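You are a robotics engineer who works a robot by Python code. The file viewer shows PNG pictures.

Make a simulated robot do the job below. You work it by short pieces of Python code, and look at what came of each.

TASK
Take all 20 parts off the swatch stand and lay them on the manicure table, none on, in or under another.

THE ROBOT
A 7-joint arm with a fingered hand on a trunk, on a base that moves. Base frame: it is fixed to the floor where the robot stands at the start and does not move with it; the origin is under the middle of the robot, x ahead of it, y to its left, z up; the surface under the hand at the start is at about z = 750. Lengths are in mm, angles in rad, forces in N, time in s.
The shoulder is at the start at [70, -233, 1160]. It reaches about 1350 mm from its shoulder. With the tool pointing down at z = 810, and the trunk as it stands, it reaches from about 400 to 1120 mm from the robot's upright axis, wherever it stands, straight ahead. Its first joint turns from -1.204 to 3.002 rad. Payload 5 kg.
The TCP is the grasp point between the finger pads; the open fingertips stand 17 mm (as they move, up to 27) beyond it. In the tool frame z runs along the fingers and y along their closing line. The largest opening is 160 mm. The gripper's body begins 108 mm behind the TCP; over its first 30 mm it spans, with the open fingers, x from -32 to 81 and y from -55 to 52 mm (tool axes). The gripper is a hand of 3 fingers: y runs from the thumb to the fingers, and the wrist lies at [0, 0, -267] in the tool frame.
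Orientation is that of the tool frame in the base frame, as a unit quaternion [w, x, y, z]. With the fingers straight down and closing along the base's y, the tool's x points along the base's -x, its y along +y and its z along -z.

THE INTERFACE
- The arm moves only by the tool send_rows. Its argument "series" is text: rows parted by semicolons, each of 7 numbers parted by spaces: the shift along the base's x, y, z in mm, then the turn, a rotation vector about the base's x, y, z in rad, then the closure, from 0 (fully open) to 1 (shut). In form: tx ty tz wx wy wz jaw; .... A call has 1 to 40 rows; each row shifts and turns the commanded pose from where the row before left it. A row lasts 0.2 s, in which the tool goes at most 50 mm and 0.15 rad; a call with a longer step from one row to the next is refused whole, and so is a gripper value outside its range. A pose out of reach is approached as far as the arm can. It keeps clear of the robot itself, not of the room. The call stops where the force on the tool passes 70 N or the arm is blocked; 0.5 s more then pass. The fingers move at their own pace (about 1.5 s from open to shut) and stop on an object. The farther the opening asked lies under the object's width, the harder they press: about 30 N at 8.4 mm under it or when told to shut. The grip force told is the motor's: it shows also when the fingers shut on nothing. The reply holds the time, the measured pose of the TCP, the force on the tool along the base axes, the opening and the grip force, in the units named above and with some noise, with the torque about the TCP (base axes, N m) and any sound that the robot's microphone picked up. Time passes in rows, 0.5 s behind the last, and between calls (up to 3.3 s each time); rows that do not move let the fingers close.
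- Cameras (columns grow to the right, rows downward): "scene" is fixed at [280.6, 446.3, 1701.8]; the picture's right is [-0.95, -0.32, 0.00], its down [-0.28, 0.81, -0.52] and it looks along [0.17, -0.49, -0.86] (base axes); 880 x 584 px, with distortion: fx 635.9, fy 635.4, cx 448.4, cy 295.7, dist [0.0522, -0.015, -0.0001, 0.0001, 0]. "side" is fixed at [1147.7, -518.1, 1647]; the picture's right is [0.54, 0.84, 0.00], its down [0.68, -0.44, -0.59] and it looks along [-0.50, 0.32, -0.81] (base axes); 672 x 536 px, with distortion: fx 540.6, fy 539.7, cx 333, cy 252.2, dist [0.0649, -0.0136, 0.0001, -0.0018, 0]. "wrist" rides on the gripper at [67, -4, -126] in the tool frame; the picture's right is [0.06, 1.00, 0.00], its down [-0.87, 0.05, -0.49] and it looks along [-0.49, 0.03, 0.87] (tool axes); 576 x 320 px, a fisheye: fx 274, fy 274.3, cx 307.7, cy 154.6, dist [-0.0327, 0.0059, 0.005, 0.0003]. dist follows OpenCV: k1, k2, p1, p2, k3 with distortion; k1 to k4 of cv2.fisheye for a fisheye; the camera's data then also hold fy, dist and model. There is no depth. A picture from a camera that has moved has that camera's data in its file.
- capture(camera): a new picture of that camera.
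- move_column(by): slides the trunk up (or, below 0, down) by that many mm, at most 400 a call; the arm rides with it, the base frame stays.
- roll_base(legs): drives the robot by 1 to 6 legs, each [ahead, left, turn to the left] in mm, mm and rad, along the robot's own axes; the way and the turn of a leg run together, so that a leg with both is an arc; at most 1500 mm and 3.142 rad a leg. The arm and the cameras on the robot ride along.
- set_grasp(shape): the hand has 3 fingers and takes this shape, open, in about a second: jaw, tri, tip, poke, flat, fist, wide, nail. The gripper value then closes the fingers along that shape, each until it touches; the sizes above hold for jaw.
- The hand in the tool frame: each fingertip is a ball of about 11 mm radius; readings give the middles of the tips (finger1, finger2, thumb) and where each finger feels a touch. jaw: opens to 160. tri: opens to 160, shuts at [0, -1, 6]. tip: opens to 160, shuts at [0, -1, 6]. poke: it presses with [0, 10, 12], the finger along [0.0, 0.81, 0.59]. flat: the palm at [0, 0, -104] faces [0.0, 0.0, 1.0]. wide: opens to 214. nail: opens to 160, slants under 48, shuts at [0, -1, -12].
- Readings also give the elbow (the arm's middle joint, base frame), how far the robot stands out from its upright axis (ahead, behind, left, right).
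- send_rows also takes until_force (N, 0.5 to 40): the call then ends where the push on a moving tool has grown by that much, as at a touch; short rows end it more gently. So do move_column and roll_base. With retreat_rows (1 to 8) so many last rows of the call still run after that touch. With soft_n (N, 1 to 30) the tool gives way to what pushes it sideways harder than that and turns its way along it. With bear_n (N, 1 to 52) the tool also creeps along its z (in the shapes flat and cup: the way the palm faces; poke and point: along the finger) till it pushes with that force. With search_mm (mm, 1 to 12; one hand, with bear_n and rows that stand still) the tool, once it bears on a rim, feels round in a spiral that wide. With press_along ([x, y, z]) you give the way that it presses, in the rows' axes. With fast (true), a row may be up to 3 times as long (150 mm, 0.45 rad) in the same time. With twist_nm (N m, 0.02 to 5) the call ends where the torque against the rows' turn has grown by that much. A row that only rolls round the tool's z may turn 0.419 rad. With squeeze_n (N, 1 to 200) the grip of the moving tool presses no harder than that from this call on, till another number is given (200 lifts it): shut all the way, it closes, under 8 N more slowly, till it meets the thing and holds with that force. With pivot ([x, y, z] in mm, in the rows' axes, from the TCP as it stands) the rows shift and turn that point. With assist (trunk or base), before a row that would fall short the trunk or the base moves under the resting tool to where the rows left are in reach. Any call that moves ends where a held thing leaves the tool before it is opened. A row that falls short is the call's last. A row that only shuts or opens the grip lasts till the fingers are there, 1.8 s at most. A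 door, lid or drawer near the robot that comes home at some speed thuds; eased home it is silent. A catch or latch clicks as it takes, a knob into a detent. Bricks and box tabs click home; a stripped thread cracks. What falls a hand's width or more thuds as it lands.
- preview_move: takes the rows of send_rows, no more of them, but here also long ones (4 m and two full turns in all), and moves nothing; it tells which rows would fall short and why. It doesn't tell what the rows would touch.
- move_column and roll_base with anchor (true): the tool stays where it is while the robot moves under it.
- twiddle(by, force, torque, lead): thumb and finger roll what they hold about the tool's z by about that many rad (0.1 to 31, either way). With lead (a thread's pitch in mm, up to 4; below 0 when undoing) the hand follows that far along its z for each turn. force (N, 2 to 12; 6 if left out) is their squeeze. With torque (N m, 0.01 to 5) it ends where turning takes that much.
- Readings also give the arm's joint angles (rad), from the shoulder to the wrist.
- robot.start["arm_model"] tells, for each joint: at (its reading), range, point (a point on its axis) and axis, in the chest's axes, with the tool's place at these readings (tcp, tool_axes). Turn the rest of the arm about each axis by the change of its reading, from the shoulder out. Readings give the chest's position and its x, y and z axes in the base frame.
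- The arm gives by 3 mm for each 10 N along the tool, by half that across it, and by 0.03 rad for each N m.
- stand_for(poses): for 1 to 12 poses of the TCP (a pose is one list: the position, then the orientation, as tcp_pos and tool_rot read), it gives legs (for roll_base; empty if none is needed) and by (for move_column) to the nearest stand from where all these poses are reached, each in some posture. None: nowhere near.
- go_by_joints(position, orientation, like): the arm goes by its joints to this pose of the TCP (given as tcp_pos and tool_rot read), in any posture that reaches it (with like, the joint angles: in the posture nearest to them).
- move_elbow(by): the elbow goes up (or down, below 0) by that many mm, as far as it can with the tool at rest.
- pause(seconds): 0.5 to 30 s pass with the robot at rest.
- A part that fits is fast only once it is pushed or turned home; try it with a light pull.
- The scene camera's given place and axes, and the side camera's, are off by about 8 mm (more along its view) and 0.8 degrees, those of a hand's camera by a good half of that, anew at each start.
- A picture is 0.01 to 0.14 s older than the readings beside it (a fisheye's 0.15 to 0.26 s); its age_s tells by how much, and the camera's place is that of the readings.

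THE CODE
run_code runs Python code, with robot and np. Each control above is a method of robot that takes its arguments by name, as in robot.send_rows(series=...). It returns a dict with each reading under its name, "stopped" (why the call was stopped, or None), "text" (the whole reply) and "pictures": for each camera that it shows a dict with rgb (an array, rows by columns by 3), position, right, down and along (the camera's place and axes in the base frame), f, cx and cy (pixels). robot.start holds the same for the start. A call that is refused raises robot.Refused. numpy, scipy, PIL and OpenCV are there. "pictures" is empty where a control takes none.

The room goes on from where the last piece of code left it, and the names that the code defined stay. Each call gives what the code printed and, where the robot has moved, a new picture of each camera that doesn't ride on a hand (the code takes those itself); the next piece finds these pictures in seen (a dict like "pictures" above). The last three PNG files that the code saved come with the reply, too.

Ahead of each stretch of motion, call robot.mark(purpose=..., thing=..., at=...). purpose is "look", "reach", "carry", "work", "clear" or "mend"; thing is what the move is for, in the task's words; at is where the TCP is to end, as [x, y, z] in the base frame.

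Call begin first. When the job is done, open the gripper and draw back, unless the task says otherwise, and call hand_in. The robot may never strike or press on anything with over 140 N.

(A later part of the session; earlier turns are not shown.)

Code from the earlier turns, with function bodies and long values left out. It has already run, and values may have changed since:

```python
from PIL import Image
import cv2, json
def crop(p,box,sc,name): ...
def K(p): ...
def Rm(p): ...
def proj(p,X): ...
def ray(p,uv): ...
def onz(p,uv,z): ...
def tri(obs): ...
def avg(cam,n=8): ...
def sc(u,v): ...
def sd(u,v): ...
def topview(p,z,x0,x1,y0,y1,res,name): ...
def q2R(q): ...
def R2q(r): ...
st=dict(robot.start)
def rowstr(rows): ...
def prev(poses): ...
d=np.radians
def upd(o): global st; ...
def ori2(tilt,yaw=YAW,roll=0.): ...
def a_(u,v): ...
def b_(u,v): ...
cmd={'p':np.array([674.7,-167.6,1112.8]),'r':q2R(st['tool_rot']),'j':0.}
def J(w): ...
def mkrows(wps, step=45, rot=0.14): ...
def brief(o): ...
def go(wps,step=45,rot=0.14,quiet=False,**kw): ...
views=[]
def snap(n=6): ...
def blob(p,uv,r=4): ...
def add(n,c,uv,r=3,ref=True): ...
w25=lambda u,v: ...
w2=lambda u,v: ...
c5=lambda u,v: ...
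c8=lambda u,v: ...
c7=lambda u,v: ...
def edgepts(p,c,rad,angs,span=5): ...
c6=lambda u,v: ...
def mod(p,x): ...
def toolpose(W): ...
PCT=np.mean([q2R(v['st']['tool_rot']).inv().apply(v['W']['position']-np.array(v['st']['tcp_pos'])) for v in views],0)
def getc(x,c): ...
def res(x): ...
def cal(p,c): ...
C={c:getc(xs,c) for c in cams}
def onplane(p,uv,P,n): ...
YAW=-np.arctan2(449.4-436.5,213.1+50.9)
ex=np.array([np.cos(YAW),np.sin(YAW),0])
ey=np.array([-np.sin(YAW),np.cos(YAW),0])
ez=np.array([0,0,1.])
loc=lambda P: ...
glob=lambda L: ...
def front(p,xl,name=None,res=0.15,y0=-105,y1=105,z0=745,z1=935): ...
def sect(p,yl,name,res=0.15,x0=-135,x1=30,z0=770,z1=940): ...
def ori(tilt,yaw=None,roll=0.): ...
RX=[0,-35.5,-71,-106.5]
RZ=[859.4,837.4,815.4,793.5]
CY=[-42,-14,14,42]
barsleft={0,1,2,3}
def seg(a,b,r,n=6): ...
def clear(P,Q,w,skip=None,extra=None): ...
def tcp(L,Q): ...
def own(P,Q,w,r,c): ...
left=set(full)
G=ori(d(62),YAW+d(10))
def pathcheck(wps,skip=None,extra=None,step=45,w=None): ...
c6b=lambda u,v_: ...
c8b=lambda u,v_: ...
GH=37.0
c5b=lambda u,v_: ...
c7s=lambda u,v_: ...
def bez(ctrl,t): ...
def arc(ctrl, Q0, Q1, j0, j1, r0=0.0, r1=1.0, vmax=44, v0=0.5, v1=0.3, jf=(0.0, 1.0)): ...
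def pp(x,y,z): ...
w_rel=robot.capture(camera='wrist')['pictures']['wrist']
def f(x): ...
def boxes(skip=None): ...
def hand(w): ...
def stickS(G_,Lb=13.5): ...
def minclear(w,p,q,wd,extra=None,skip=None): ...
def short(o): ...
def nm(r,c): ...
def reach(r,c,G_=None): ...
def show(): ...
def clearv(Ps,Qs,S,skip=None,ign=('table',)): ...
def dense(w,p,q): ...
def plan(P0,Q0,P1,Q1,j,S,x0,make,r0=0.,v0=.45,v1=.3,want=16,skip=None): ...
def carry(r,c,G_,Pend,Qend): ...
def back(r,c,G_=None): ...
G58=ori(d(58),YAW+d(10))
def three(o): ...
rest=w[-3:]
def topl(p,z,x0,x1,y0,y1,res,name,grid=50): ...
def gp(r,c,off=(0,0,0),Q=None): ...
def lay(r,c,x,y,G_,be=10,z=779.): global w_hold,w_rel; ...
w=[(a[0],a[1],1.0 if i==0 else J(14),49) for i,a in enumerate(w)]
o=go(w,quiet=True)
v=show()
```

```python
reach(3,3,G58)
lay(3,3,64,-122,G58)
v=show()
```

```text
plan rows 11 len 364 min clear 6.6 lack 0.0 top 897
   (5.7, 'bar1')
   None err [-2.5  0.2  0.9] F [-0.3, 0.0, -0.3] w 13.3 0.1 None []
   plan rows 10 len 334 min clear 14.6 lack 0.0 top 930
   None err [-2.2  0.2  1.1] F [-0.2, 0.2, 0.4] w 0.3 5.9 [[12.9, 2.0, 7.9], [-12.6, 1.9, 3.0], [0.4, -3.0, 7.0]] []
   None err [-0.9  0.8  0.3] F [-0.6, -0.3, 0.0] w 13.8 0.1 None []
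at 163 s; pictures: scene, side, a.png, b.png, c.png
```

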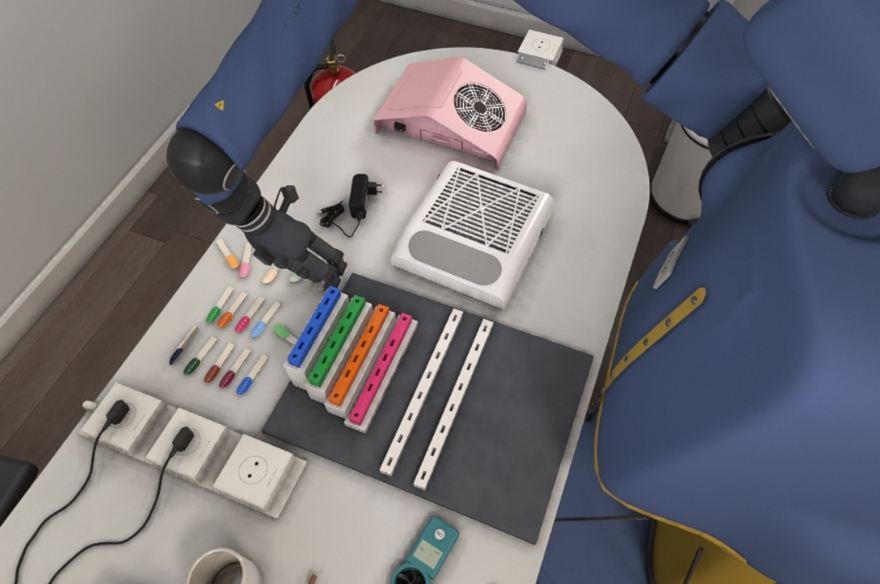

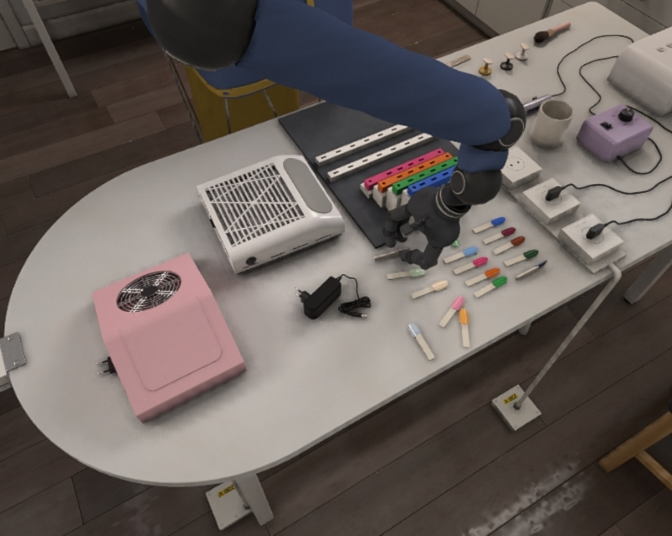

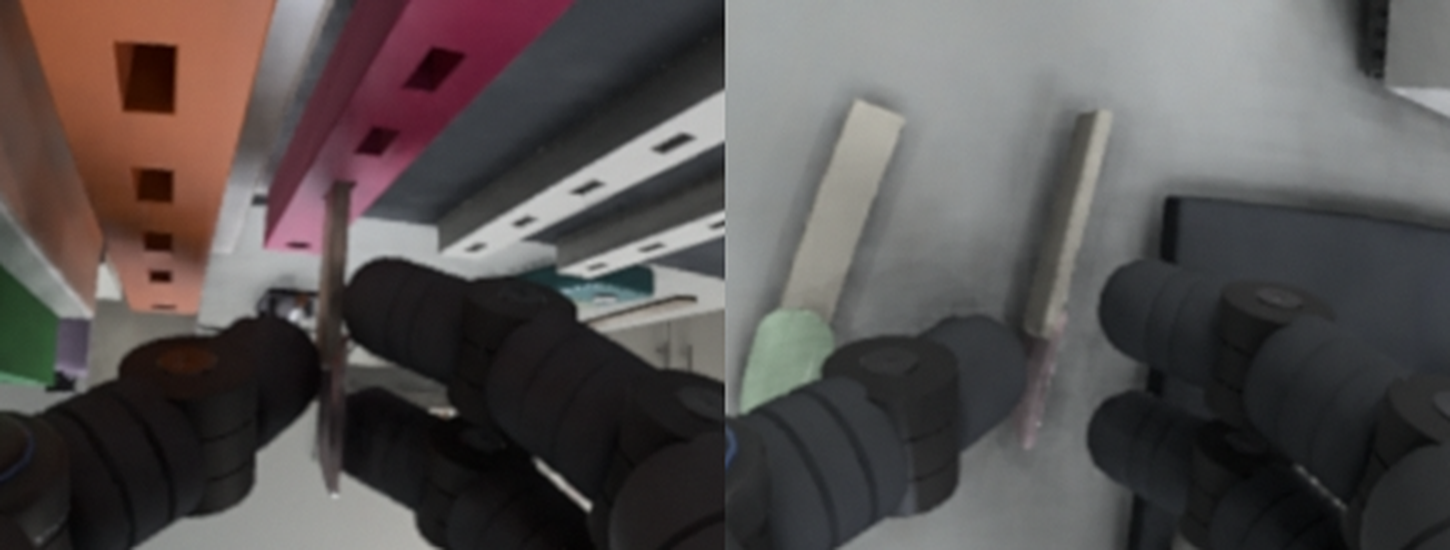

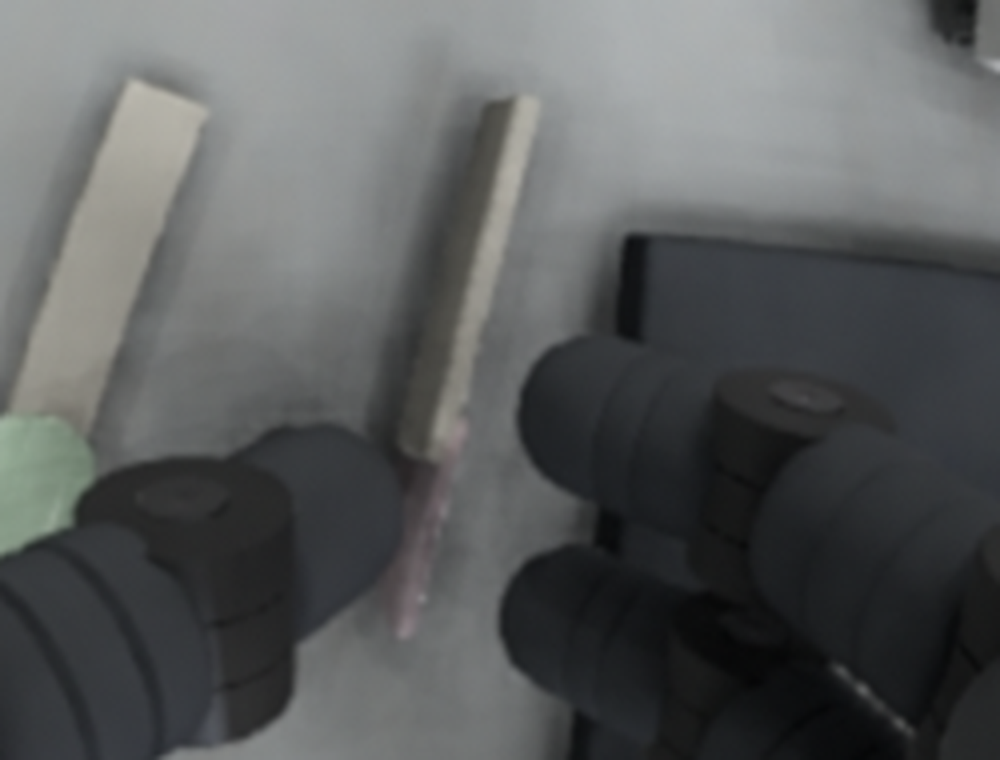

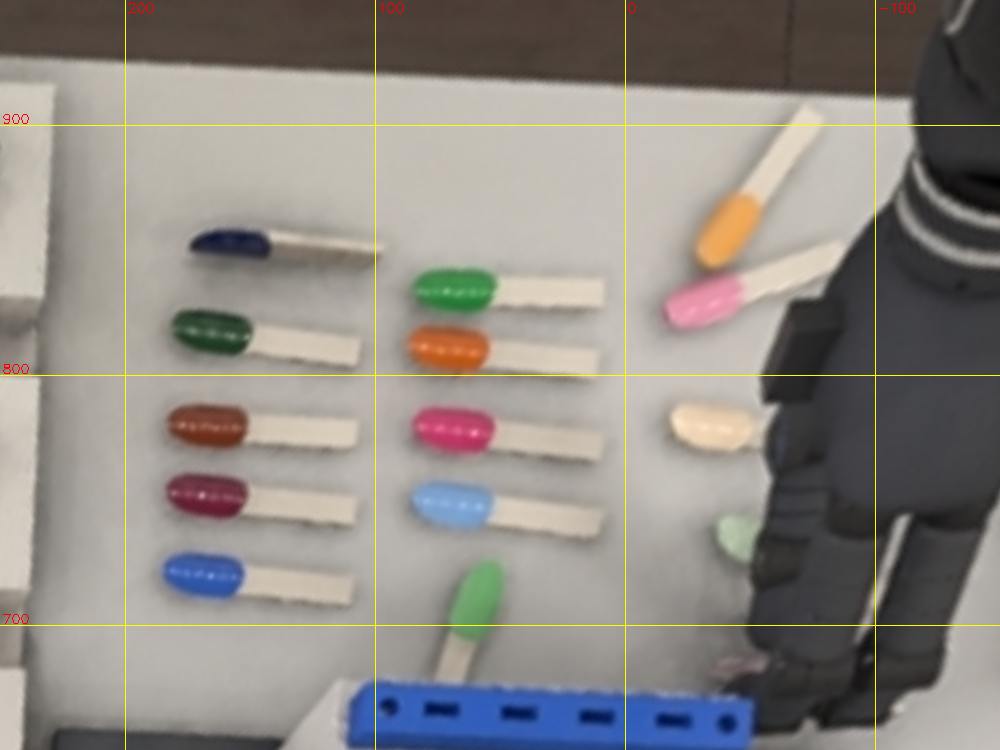

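```python
top=onz(C['Wc'],[c7(226,183),c7(402,190)],859.4);print('blue top corners',loc(top))
print('bottom',loc(onplane(C['Wc'],[c7(232,44),c7(408,52)],top.mean(0),ey)))
crop(views[1]['W'],(290,0,440,120),9,'a.png')
def topl2(p,z,name,x0=-130,x1=30,y0=-120,y1=120,res=0.2): topl(p,z,x0,x1,y0,y1,res,name,10)
Sx=cal(avg('scene',8),'S')
topl2(Sx,820.6,'b.png');topl2(Sx,776.8,'c.png')
```

```text
blue top corners [[  8.4 -69.1 859.4]
 [ -8.2 -70.1 859.4]]
bottom [[  8.9 -69.6 842.5]
 [ -8.4 -69.6 841.8]]
at 163 s; pictures: a.png, b.png, c.png
```

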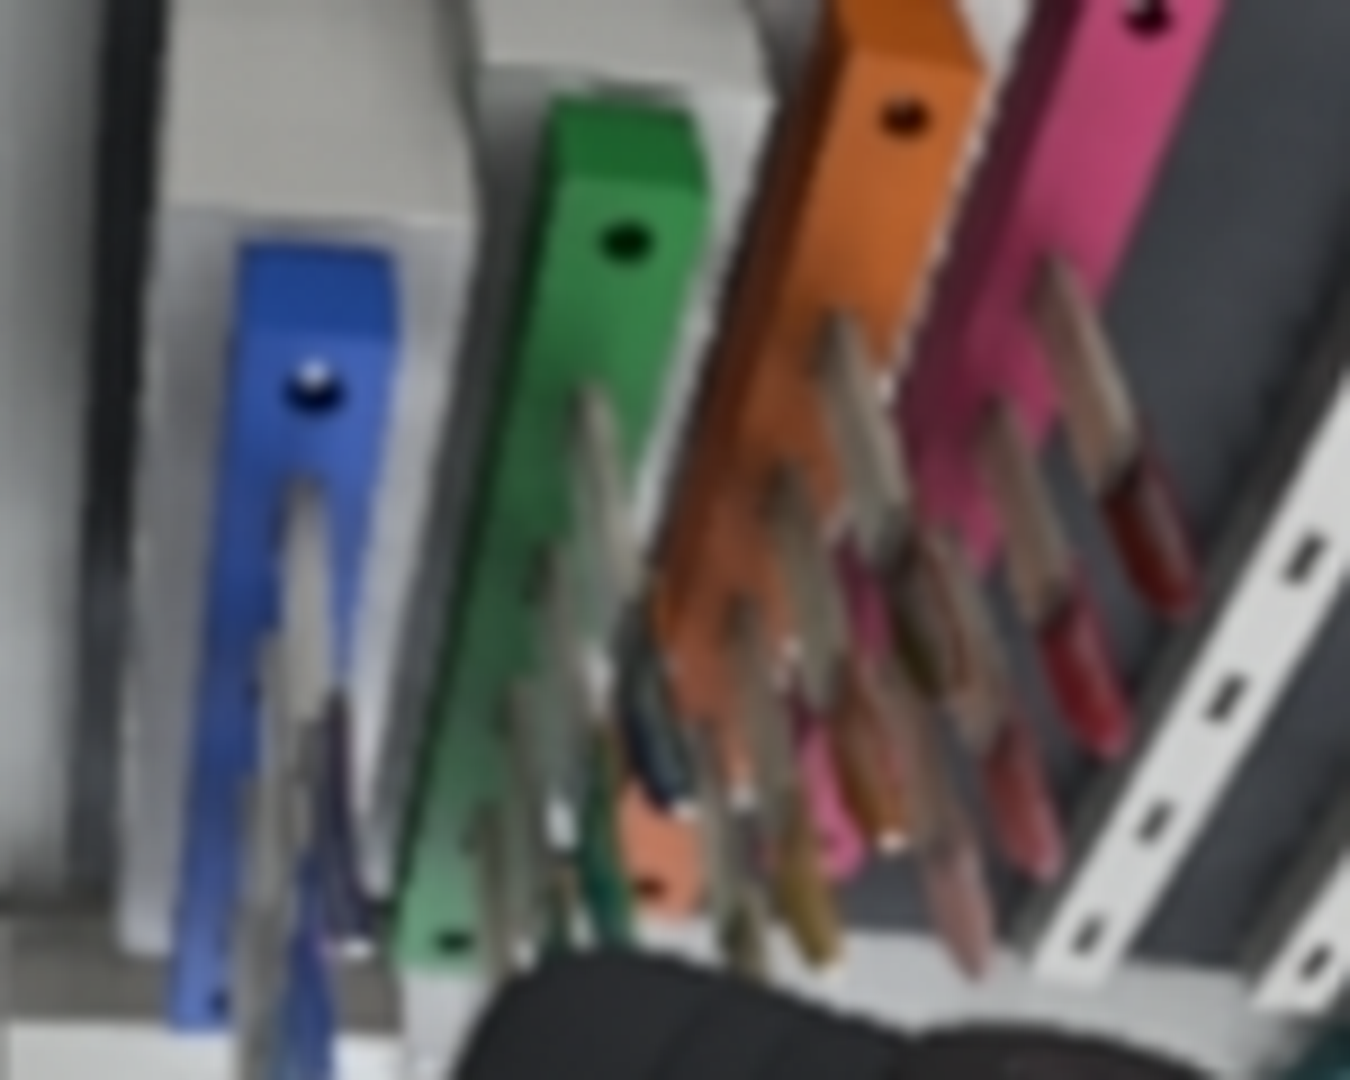

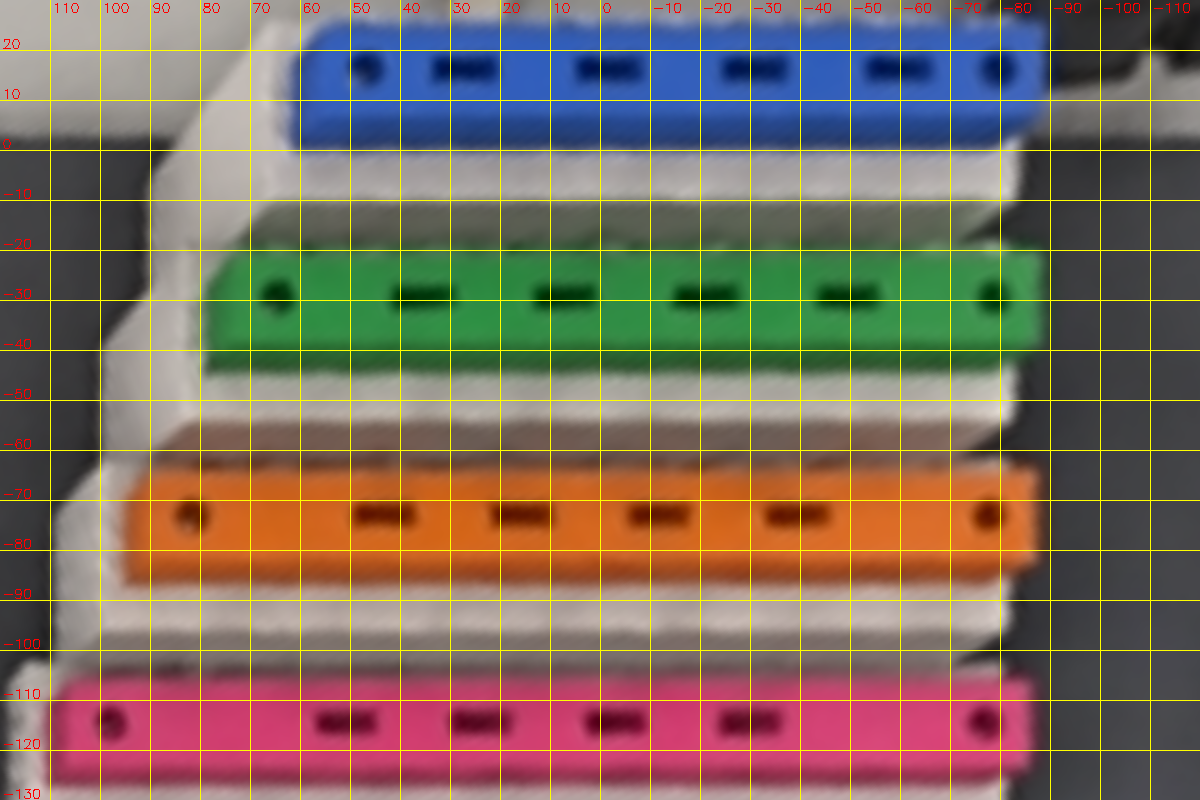

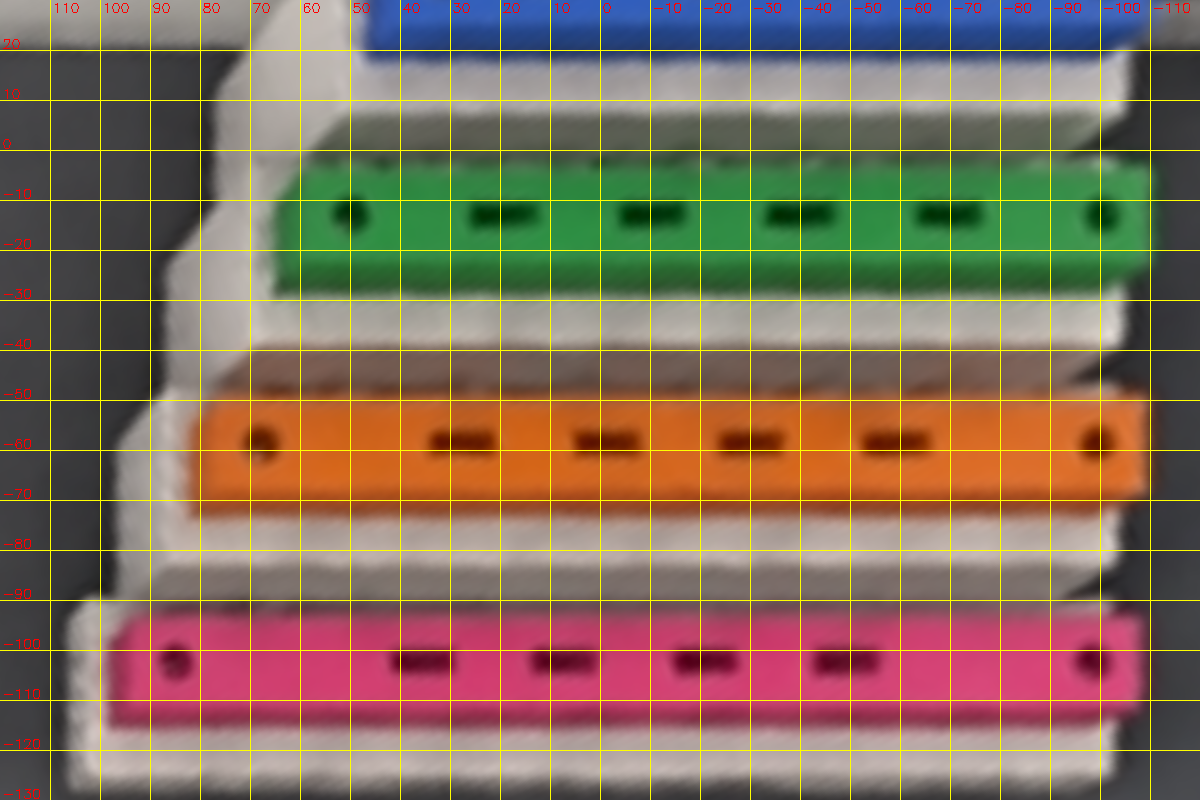

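```python
def boxes(skip=None):
    B=[]
    for r in range(4):
        h=69.6+9.9*r
        if r in barsleft and skip!=('bar',r): B.append((f'bar{r}',[RX[r]-8.5,-h,RZ[r]-17],[RX[r]+8.5,h,RZ[r]]))
        B.append((f'step{r}',[RX[r]-17.7,-h-4,750],[RX[r]+17.7,h+4,RZ[r]-17]))
    return B+[('sock',[-70,165,750],[320,260,840]),('table',[-500,-900,700],[500,900,750.5]),('dust',[-275,-450,750],[-28,-186,827]),('charger',[55,-385,750],[125,-265,792]),('pinkdust',[-110,-720,750],[150,-492,860])]
V=ori(0,YAW)
Pg=pp(-0.8,0,861.1)
P0=cmd['p'];Q0=cmd['r'];Pn=P0-ex*9+ez*2;Pn2=Pn-ex*2+ez*14;Pa=Pg+ez*22
mk=lambda x:[Pn2,Pn2+ez*max(x[0],40)+ex*x[1],Pa+ez*max(x[2],25)+ex*x[3]+ey*x[4],Pa]
w,m=plan(Pn2,Q0,Pa,V,J(14),hand(34),[110,10,50,5,-5],mk,r0=0,v0=.5)
w=[(Pn,Q0,J(14),49),(Pn2,Q0,J(14),49)]+[(a[0],a[1],J(min(34,14+20*(i+1)/3)),49) for i,a in enumerate(w)]+[(Pg+ez*h,V,J(34),49) for h in (10,3,0)]
print(minclear(w,cmd['p'],cmd['r'],34),prev([(a[0],a[1]) for a in w])['text'])
robot.mark(purpose='reach',thing='blue bar',at=Pg.tolist())
o=go(w)
v=snap(3);crop(v['W'],(100,0,520,260),3,'a.png');crop(v['D'],(350,120,500,290),6,'b.png')
```

```text
plan rows 6 len 191 min clear 13.3 lack 0.0 top 893
(4.4, 'step0') every row is in reach
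fingertips at the last pose, as now bent (base frame): [[605.0, 58.0, 855.0], [605.0, 88.0, 854.0], [641.0, 72.0, 856.0]]
stopped:None | tcp_pos:[621.6, 73.4, 860.6] | contact_force:[-0.4, -0.3, 0.2] | gripper_width:33.8 | grasp_force:0.1 | fingertips:[[15.5, 27.8, 5.7], [-15.9, 27.7, 7.1], [0.4, -29.5, 5.3]] | joint angles:[2.009, 0.225, -1.948, 2.002, -1.148, 0.271, 0.232]
    ["joints allow a turn about the tool's z of: [2.793, -3.316]"]
   err [-0.4  1.  -0.5] [0.001, -0.004, 0.001]
at 165 s; pictures: scene, side, a.png, b.png
```

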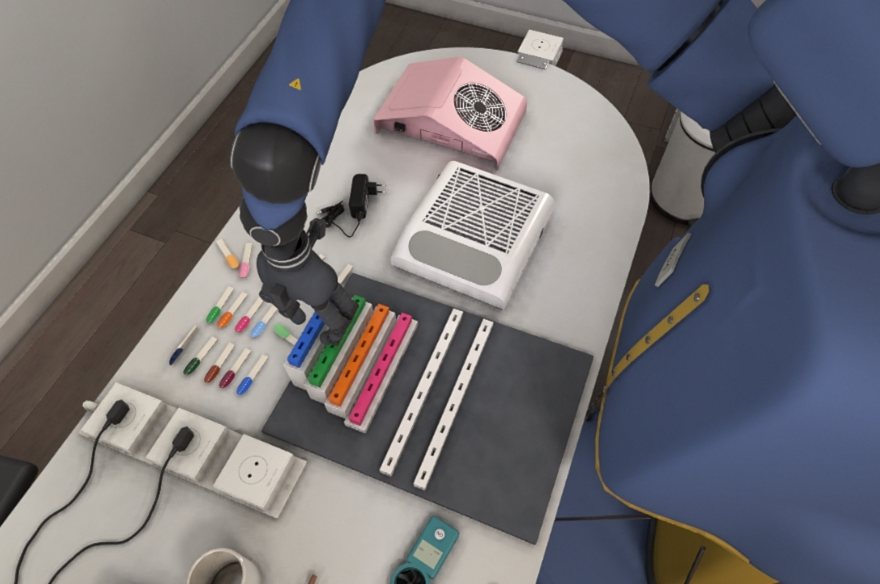

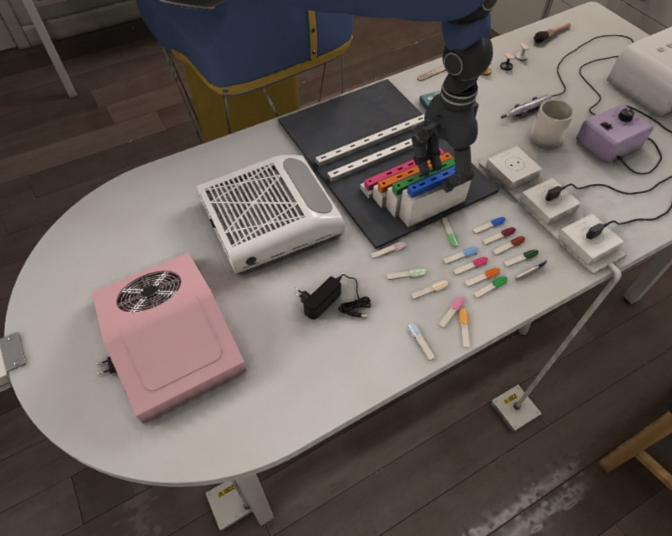

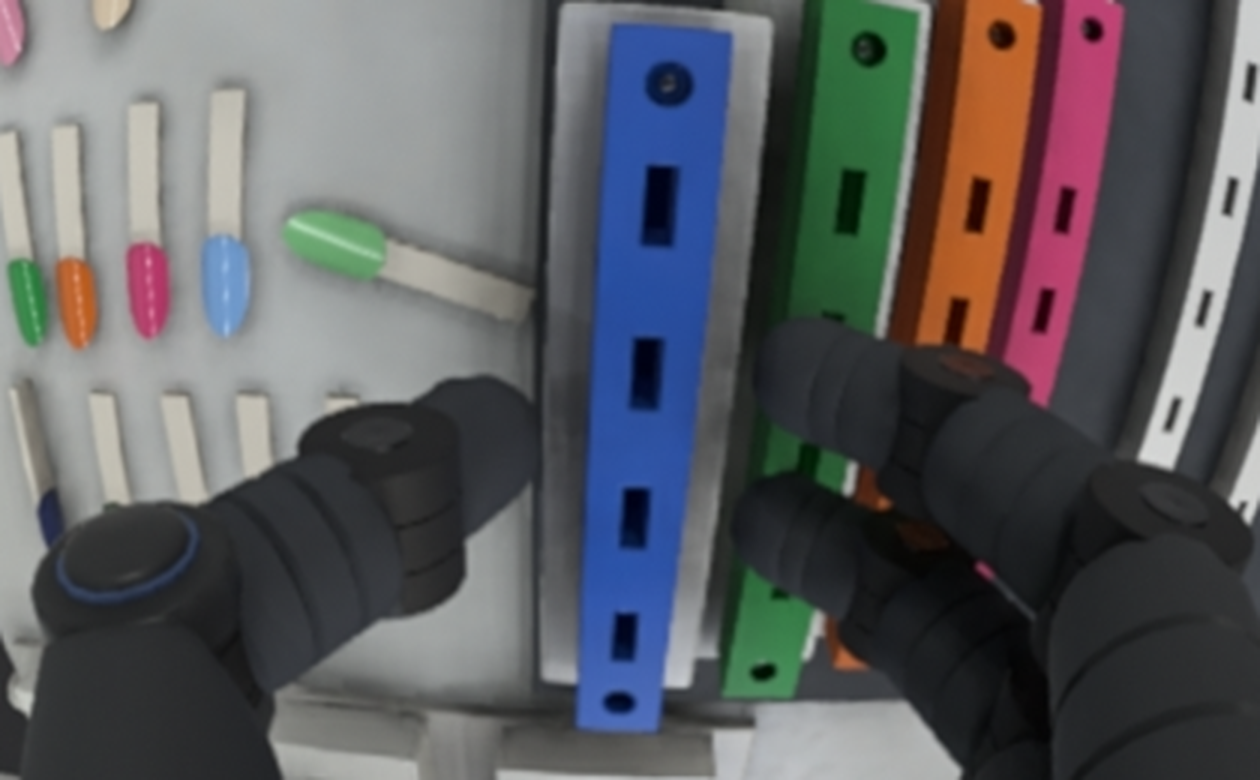

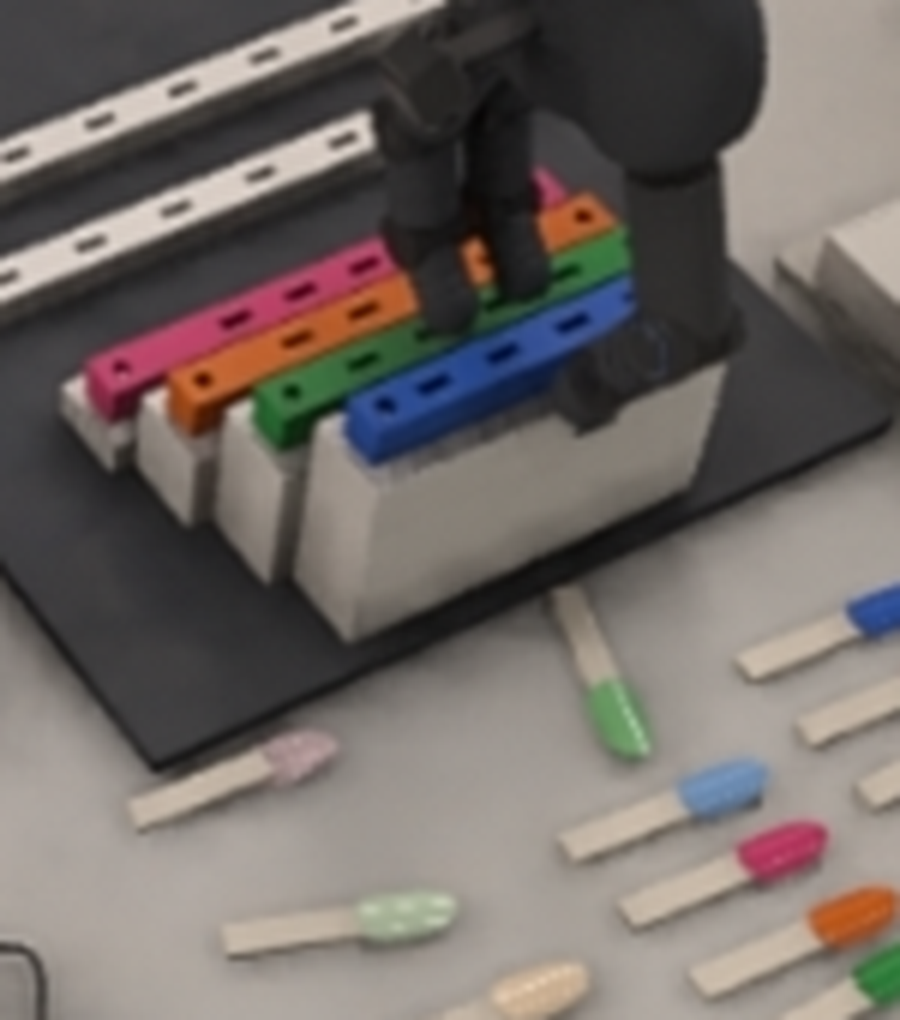

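```python
o=go([(cmd['p'],V,1.0)],squeeze_n=15,quiet=True);short(o);print(o['fingertips'])
assert three(o)
robot.mark(purpose='carry',thing='blue bar',at=pp(263,-2,769.5).tolist())
o=go([(Pg+ez*22,V,1.0,5)],until_force=12,quiet=True);short(o)
v=snap(3);crop(v['W'],(100,0,520,260),3,'a.png');crop(v['D'],(350,120,500,290),6,'b.png')
```

```text
None err [-0.2  0.9 -0.7] F [-0.7, -0.1, 0.9] w 14.1 15.1 [[15.2, 9.1, 5.7], [-15.0, 8.5, 6.8], [0.5, -9.5, 5.0]] []
[[14.5, 16.5, 5.6], [-14.6, 17.1, 7.9], [-1.6, -18.6, 4.9]]
   None err [-0.4  1.6 -0.6] F [-1.0, -0.4, -0.1] w 13.2 15.0 [[15.1, 8.6, 6.0], [-14.6, 8.9, 6.8], [-0.5, -8.5, 5.2]] ['heard: pop']
at 168 s; pictures: scene, side, a.png, b.png
```

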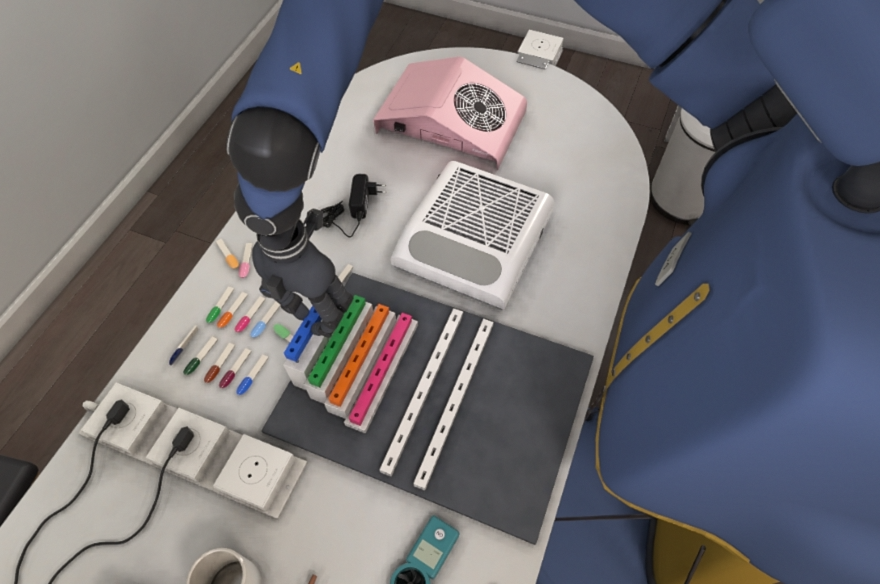

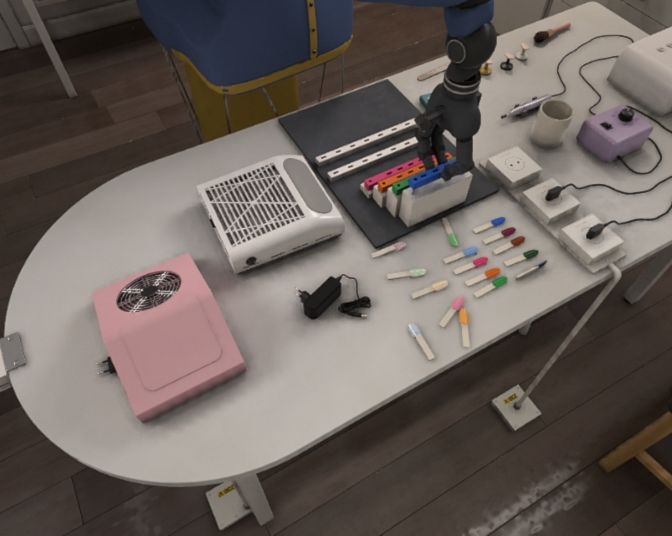

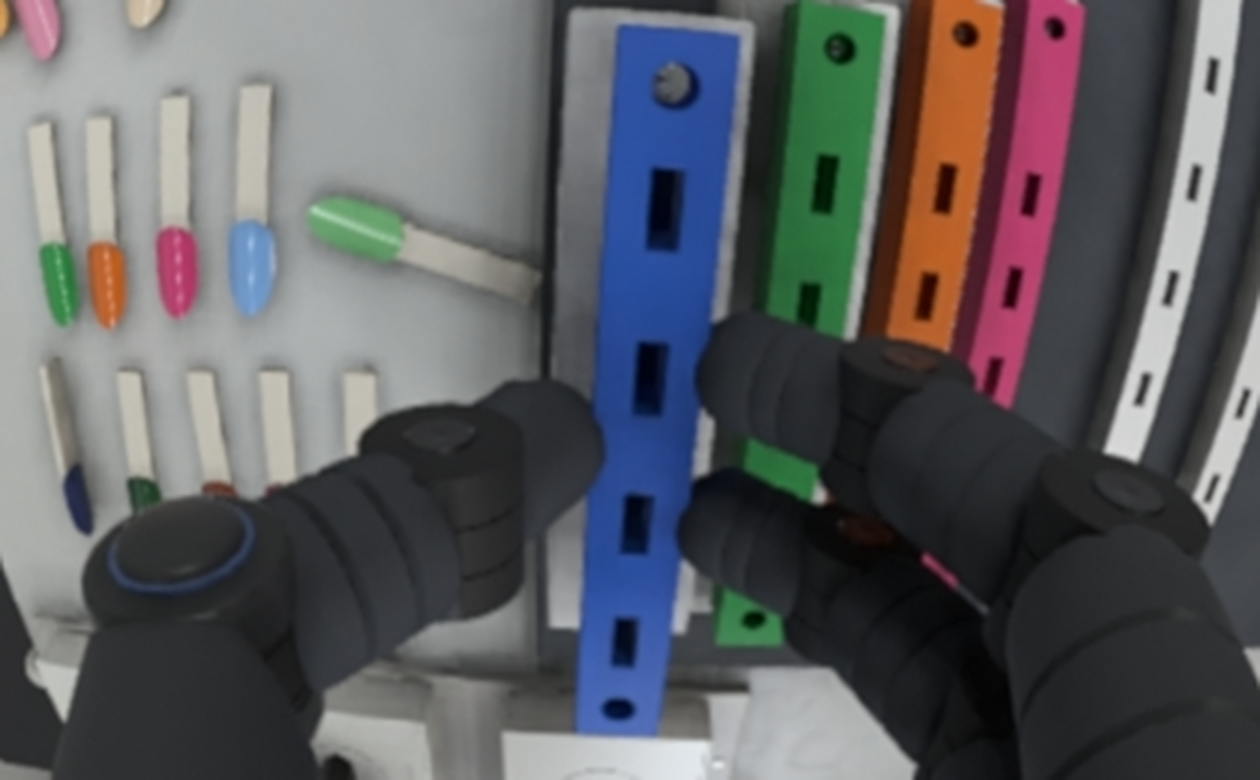

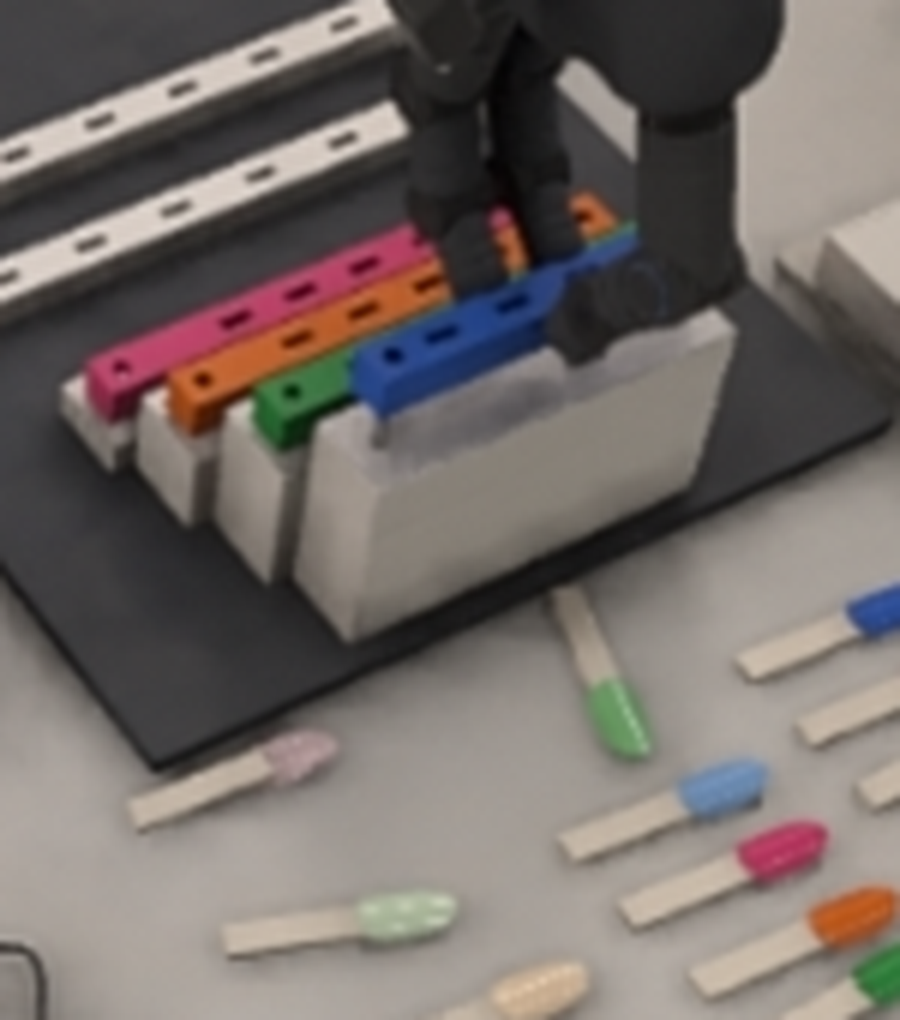

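```python
barsleft.discard(0)
Pe=pp(263,-2,769.3);P0=cmd['p'];Pa=Pe+ez*10
w=arc([P0,P0+ez*18+ex*60,Pa+ez*95-ex*10,Pa],V,V,1,1,v0=.4,v1=.25)
print(len(w),minclear(w,P0,V,14,np.array([(x,0,10.3,8.5) for x in range(-62,63,10)])),prev([(a[0],a[1]) for a in w])['text'])
o=go(w,quiet=True);short(o);assert three(o)
o=go([(Pe-ez*3,V,1.0,2.2)],until_force=2.0,quiet=True);short(o);print(o['tcp_pos'])
v=snap(3);crop(v['W'],(0,0,576,320),2.5,'a.png');crop(v['D'],(420,200,600,360),6,'b.png')
```

```text
9 (23.9, 'step0') every row is in reach
fingertips at the last pose, as now bent (base frame): [[868.0, 43.0, 774.0], [869.0, 73.0, 773.0], [903.0, 56.0, 775.0]]
   None err [-0.3  1.8 -0.2] F [0.3, -0.4, -0.3] w 13.2 15.6 [[14.2, 8.5, 6.0], [-14.4, 9.2, 5.6], [0.2, -9.6, 4.5]] []
   stopped in row 5: the force on the tool changed by as much as was asked; the commanded pose now lies on the row's line, as far along as the tool got err [-0.4  1.8  4.5] F [-0.6, 0.7, -0.4] w 13.3 15.0 [[14.7, 9.6, 6.1], [-15.9, 8.8, 5.5], [0.1, -9.4, 5.1]] []
[885.0, 59.4, 770.8]
at 172 s; pictures: scene, side, a.png, b.png
```

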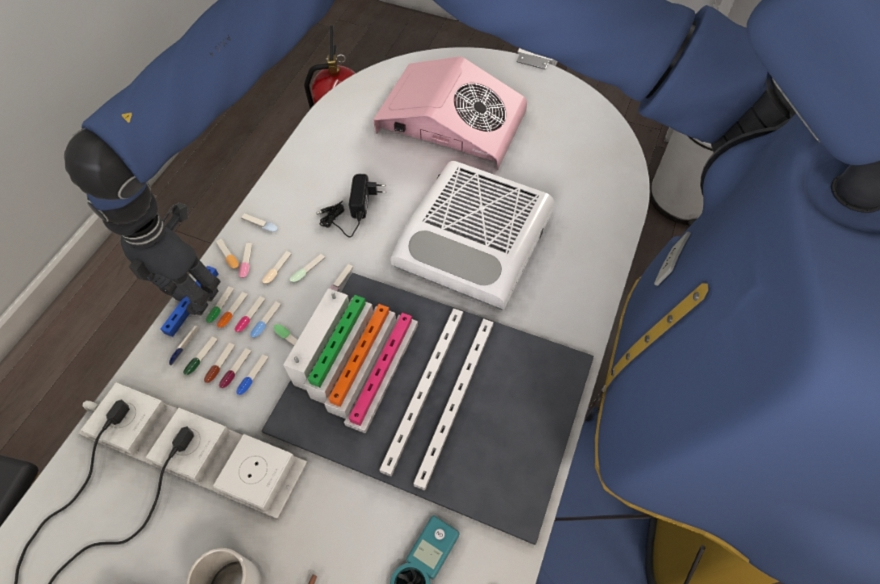

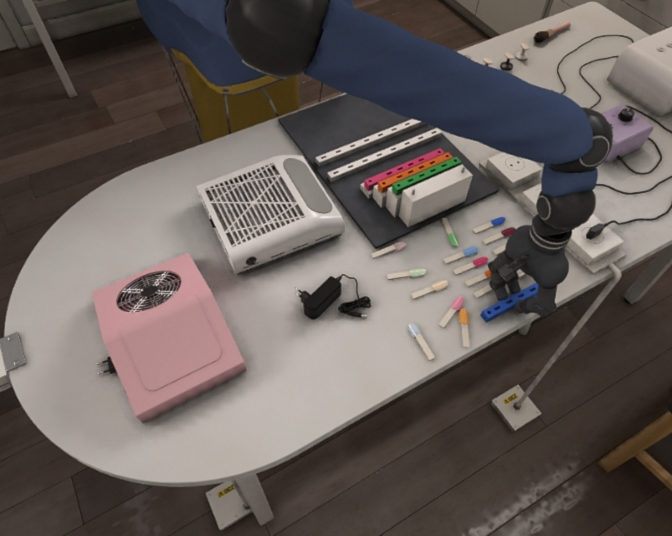

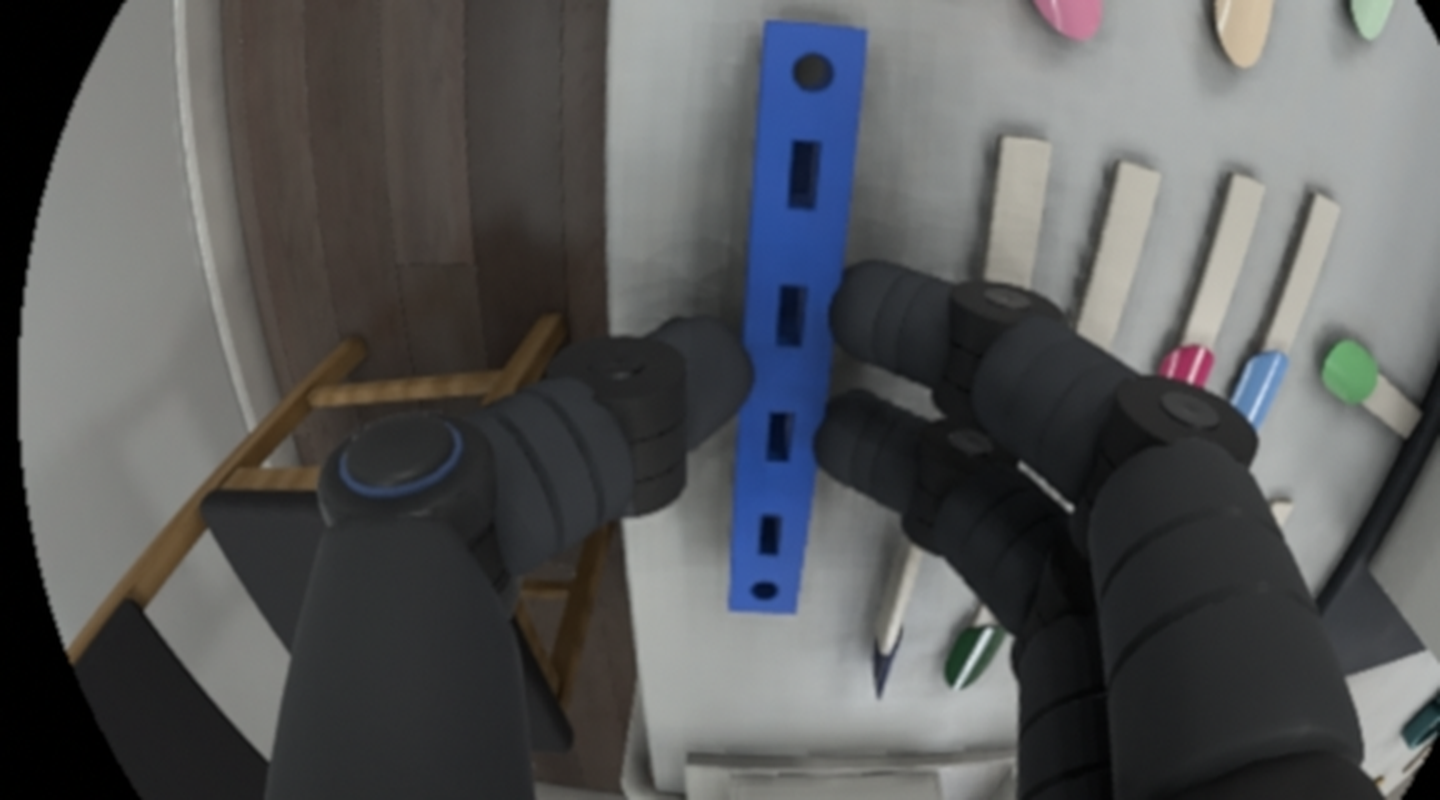

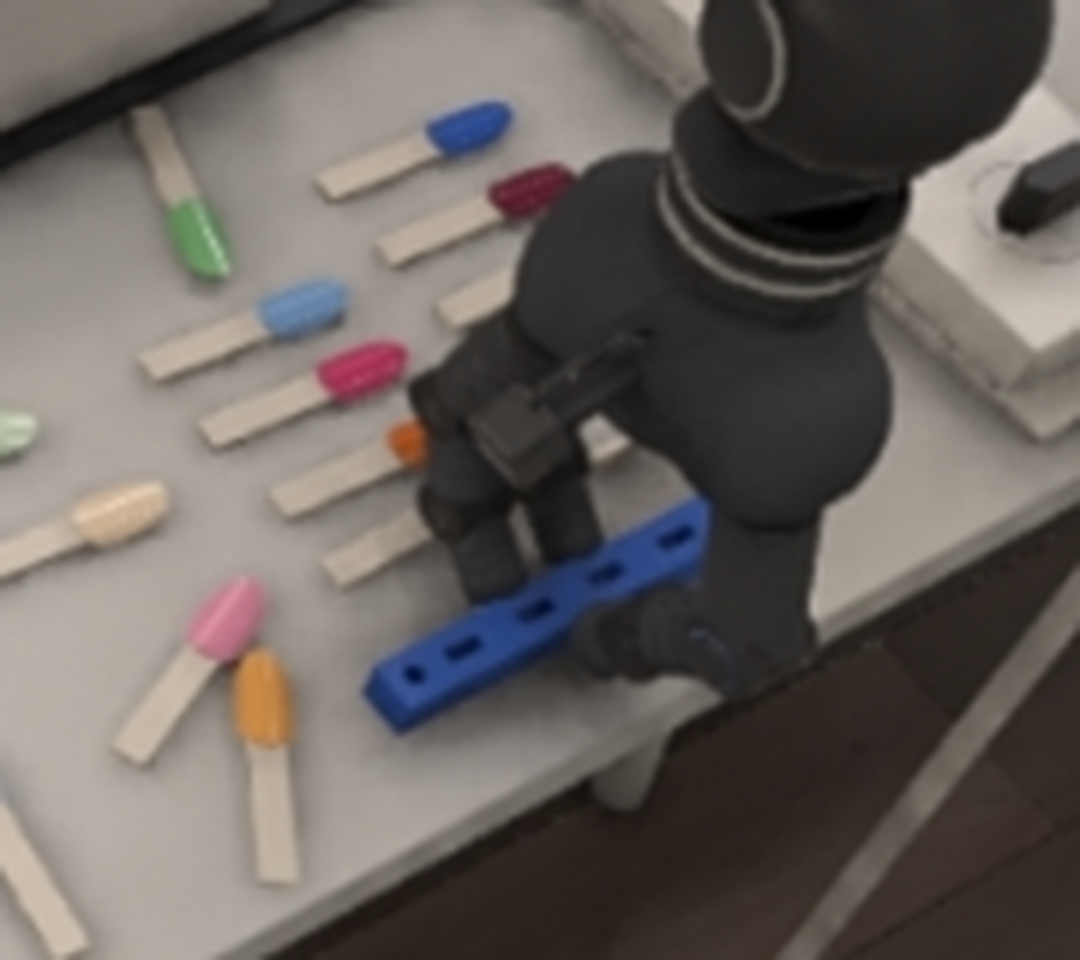

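```python
def resync(v=None):
    W=robot.capture(camera='wrist')['pictures']['wrist'];Rt=q2R(st['tool_rot'])
    return (np.array(st['tcp_pos'])+W['position']-Rt.apply(PCT))/2
m_=resync();print(m_,cmd['p']);cmd['p']=np.array([cmd['p'][0],cmd['p'][1],m_[2]+.3])+np.array([-0.3,1.0,0])
robot.mark(purpose='clear',thing='blue bar',at=(cmd['p']+ez*24).tolist())
o=go([(cmd['p'],V,J(28)),(cmd['p']+ez*8,V,J(28)),(cmd['p']+ez*24,V,J(28))],quiet=True);short(o)
Qn=ori(0,YAW,d(10));TH=np.array([0,-42.4,5.])
def th(x,y,z,Q): return pp(x,y,z)-Q.apply(TH)
Pa=th(228,-77,773,Qn);P0=cmd['p']
w=arc([P0,P0+ez*14-ey*20,Pa+ez*32,Pa],V,Qn,J(28),J(60),v0=.6,v1=.35,vmax=30,jf=(0,.6))
print(len(w),[loc(a[0]) for a in w],prev([(a[0],a[1]) for a in w])['text'])
robot.mark(purpose='mend',thing='swatch stick (pink row, 3rd)',at=th(198,-79,766,Qn).tolist())
o=go(w,quiet=True);short(o);print(o['fingertips'])
v=snap(3);crop(v['W'],(0,0,576,320),2.5,'a.png');topl(cal(v['W'],'W'),755,140,310,-200,20,0.2,'b.png',10)
print(loc(np.array(o['tcp_pos'])+q2R(o['tool_rot']).apply(o['fingertips'])))
```

```text
[885.   59.3 772.2] [885.4  57.6 766.3]
   None err [ 0.8 -0.1 -0.4] F [0.0, 0.4, 0.7] w 27.7 0.1 None []
5 [array([253.6, -18. , 804.2]), array([234.5, -37.9, 807.9]), array([213.5, -56.1, 807.1]), array([193. , -72.5, 798.5]), array([187.1, -77. , 785.3])] every row is in reach
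fingertips at the last pose, as now bent (base frame): [[780.0, -27.0, 783.0], [781.0, 3.0, 783.0], [830.0, -15.0, 776.0]]
   None err [-0.4  0.2 -0.4] F [0.7, 0.3, -0.1] w 59.9 0.1 None []
[[14.9, 40.8, 6.0], [-16.2, 40.4, 5.5], [0.2, -41.5, 4.1]]
[[145.5 -91.7 785.9]
 [145.9 -60.6 786.5]
 [226.9 -76.8 773.8]]
at 175 s; pictures: scene, side, a.png, b.png
```

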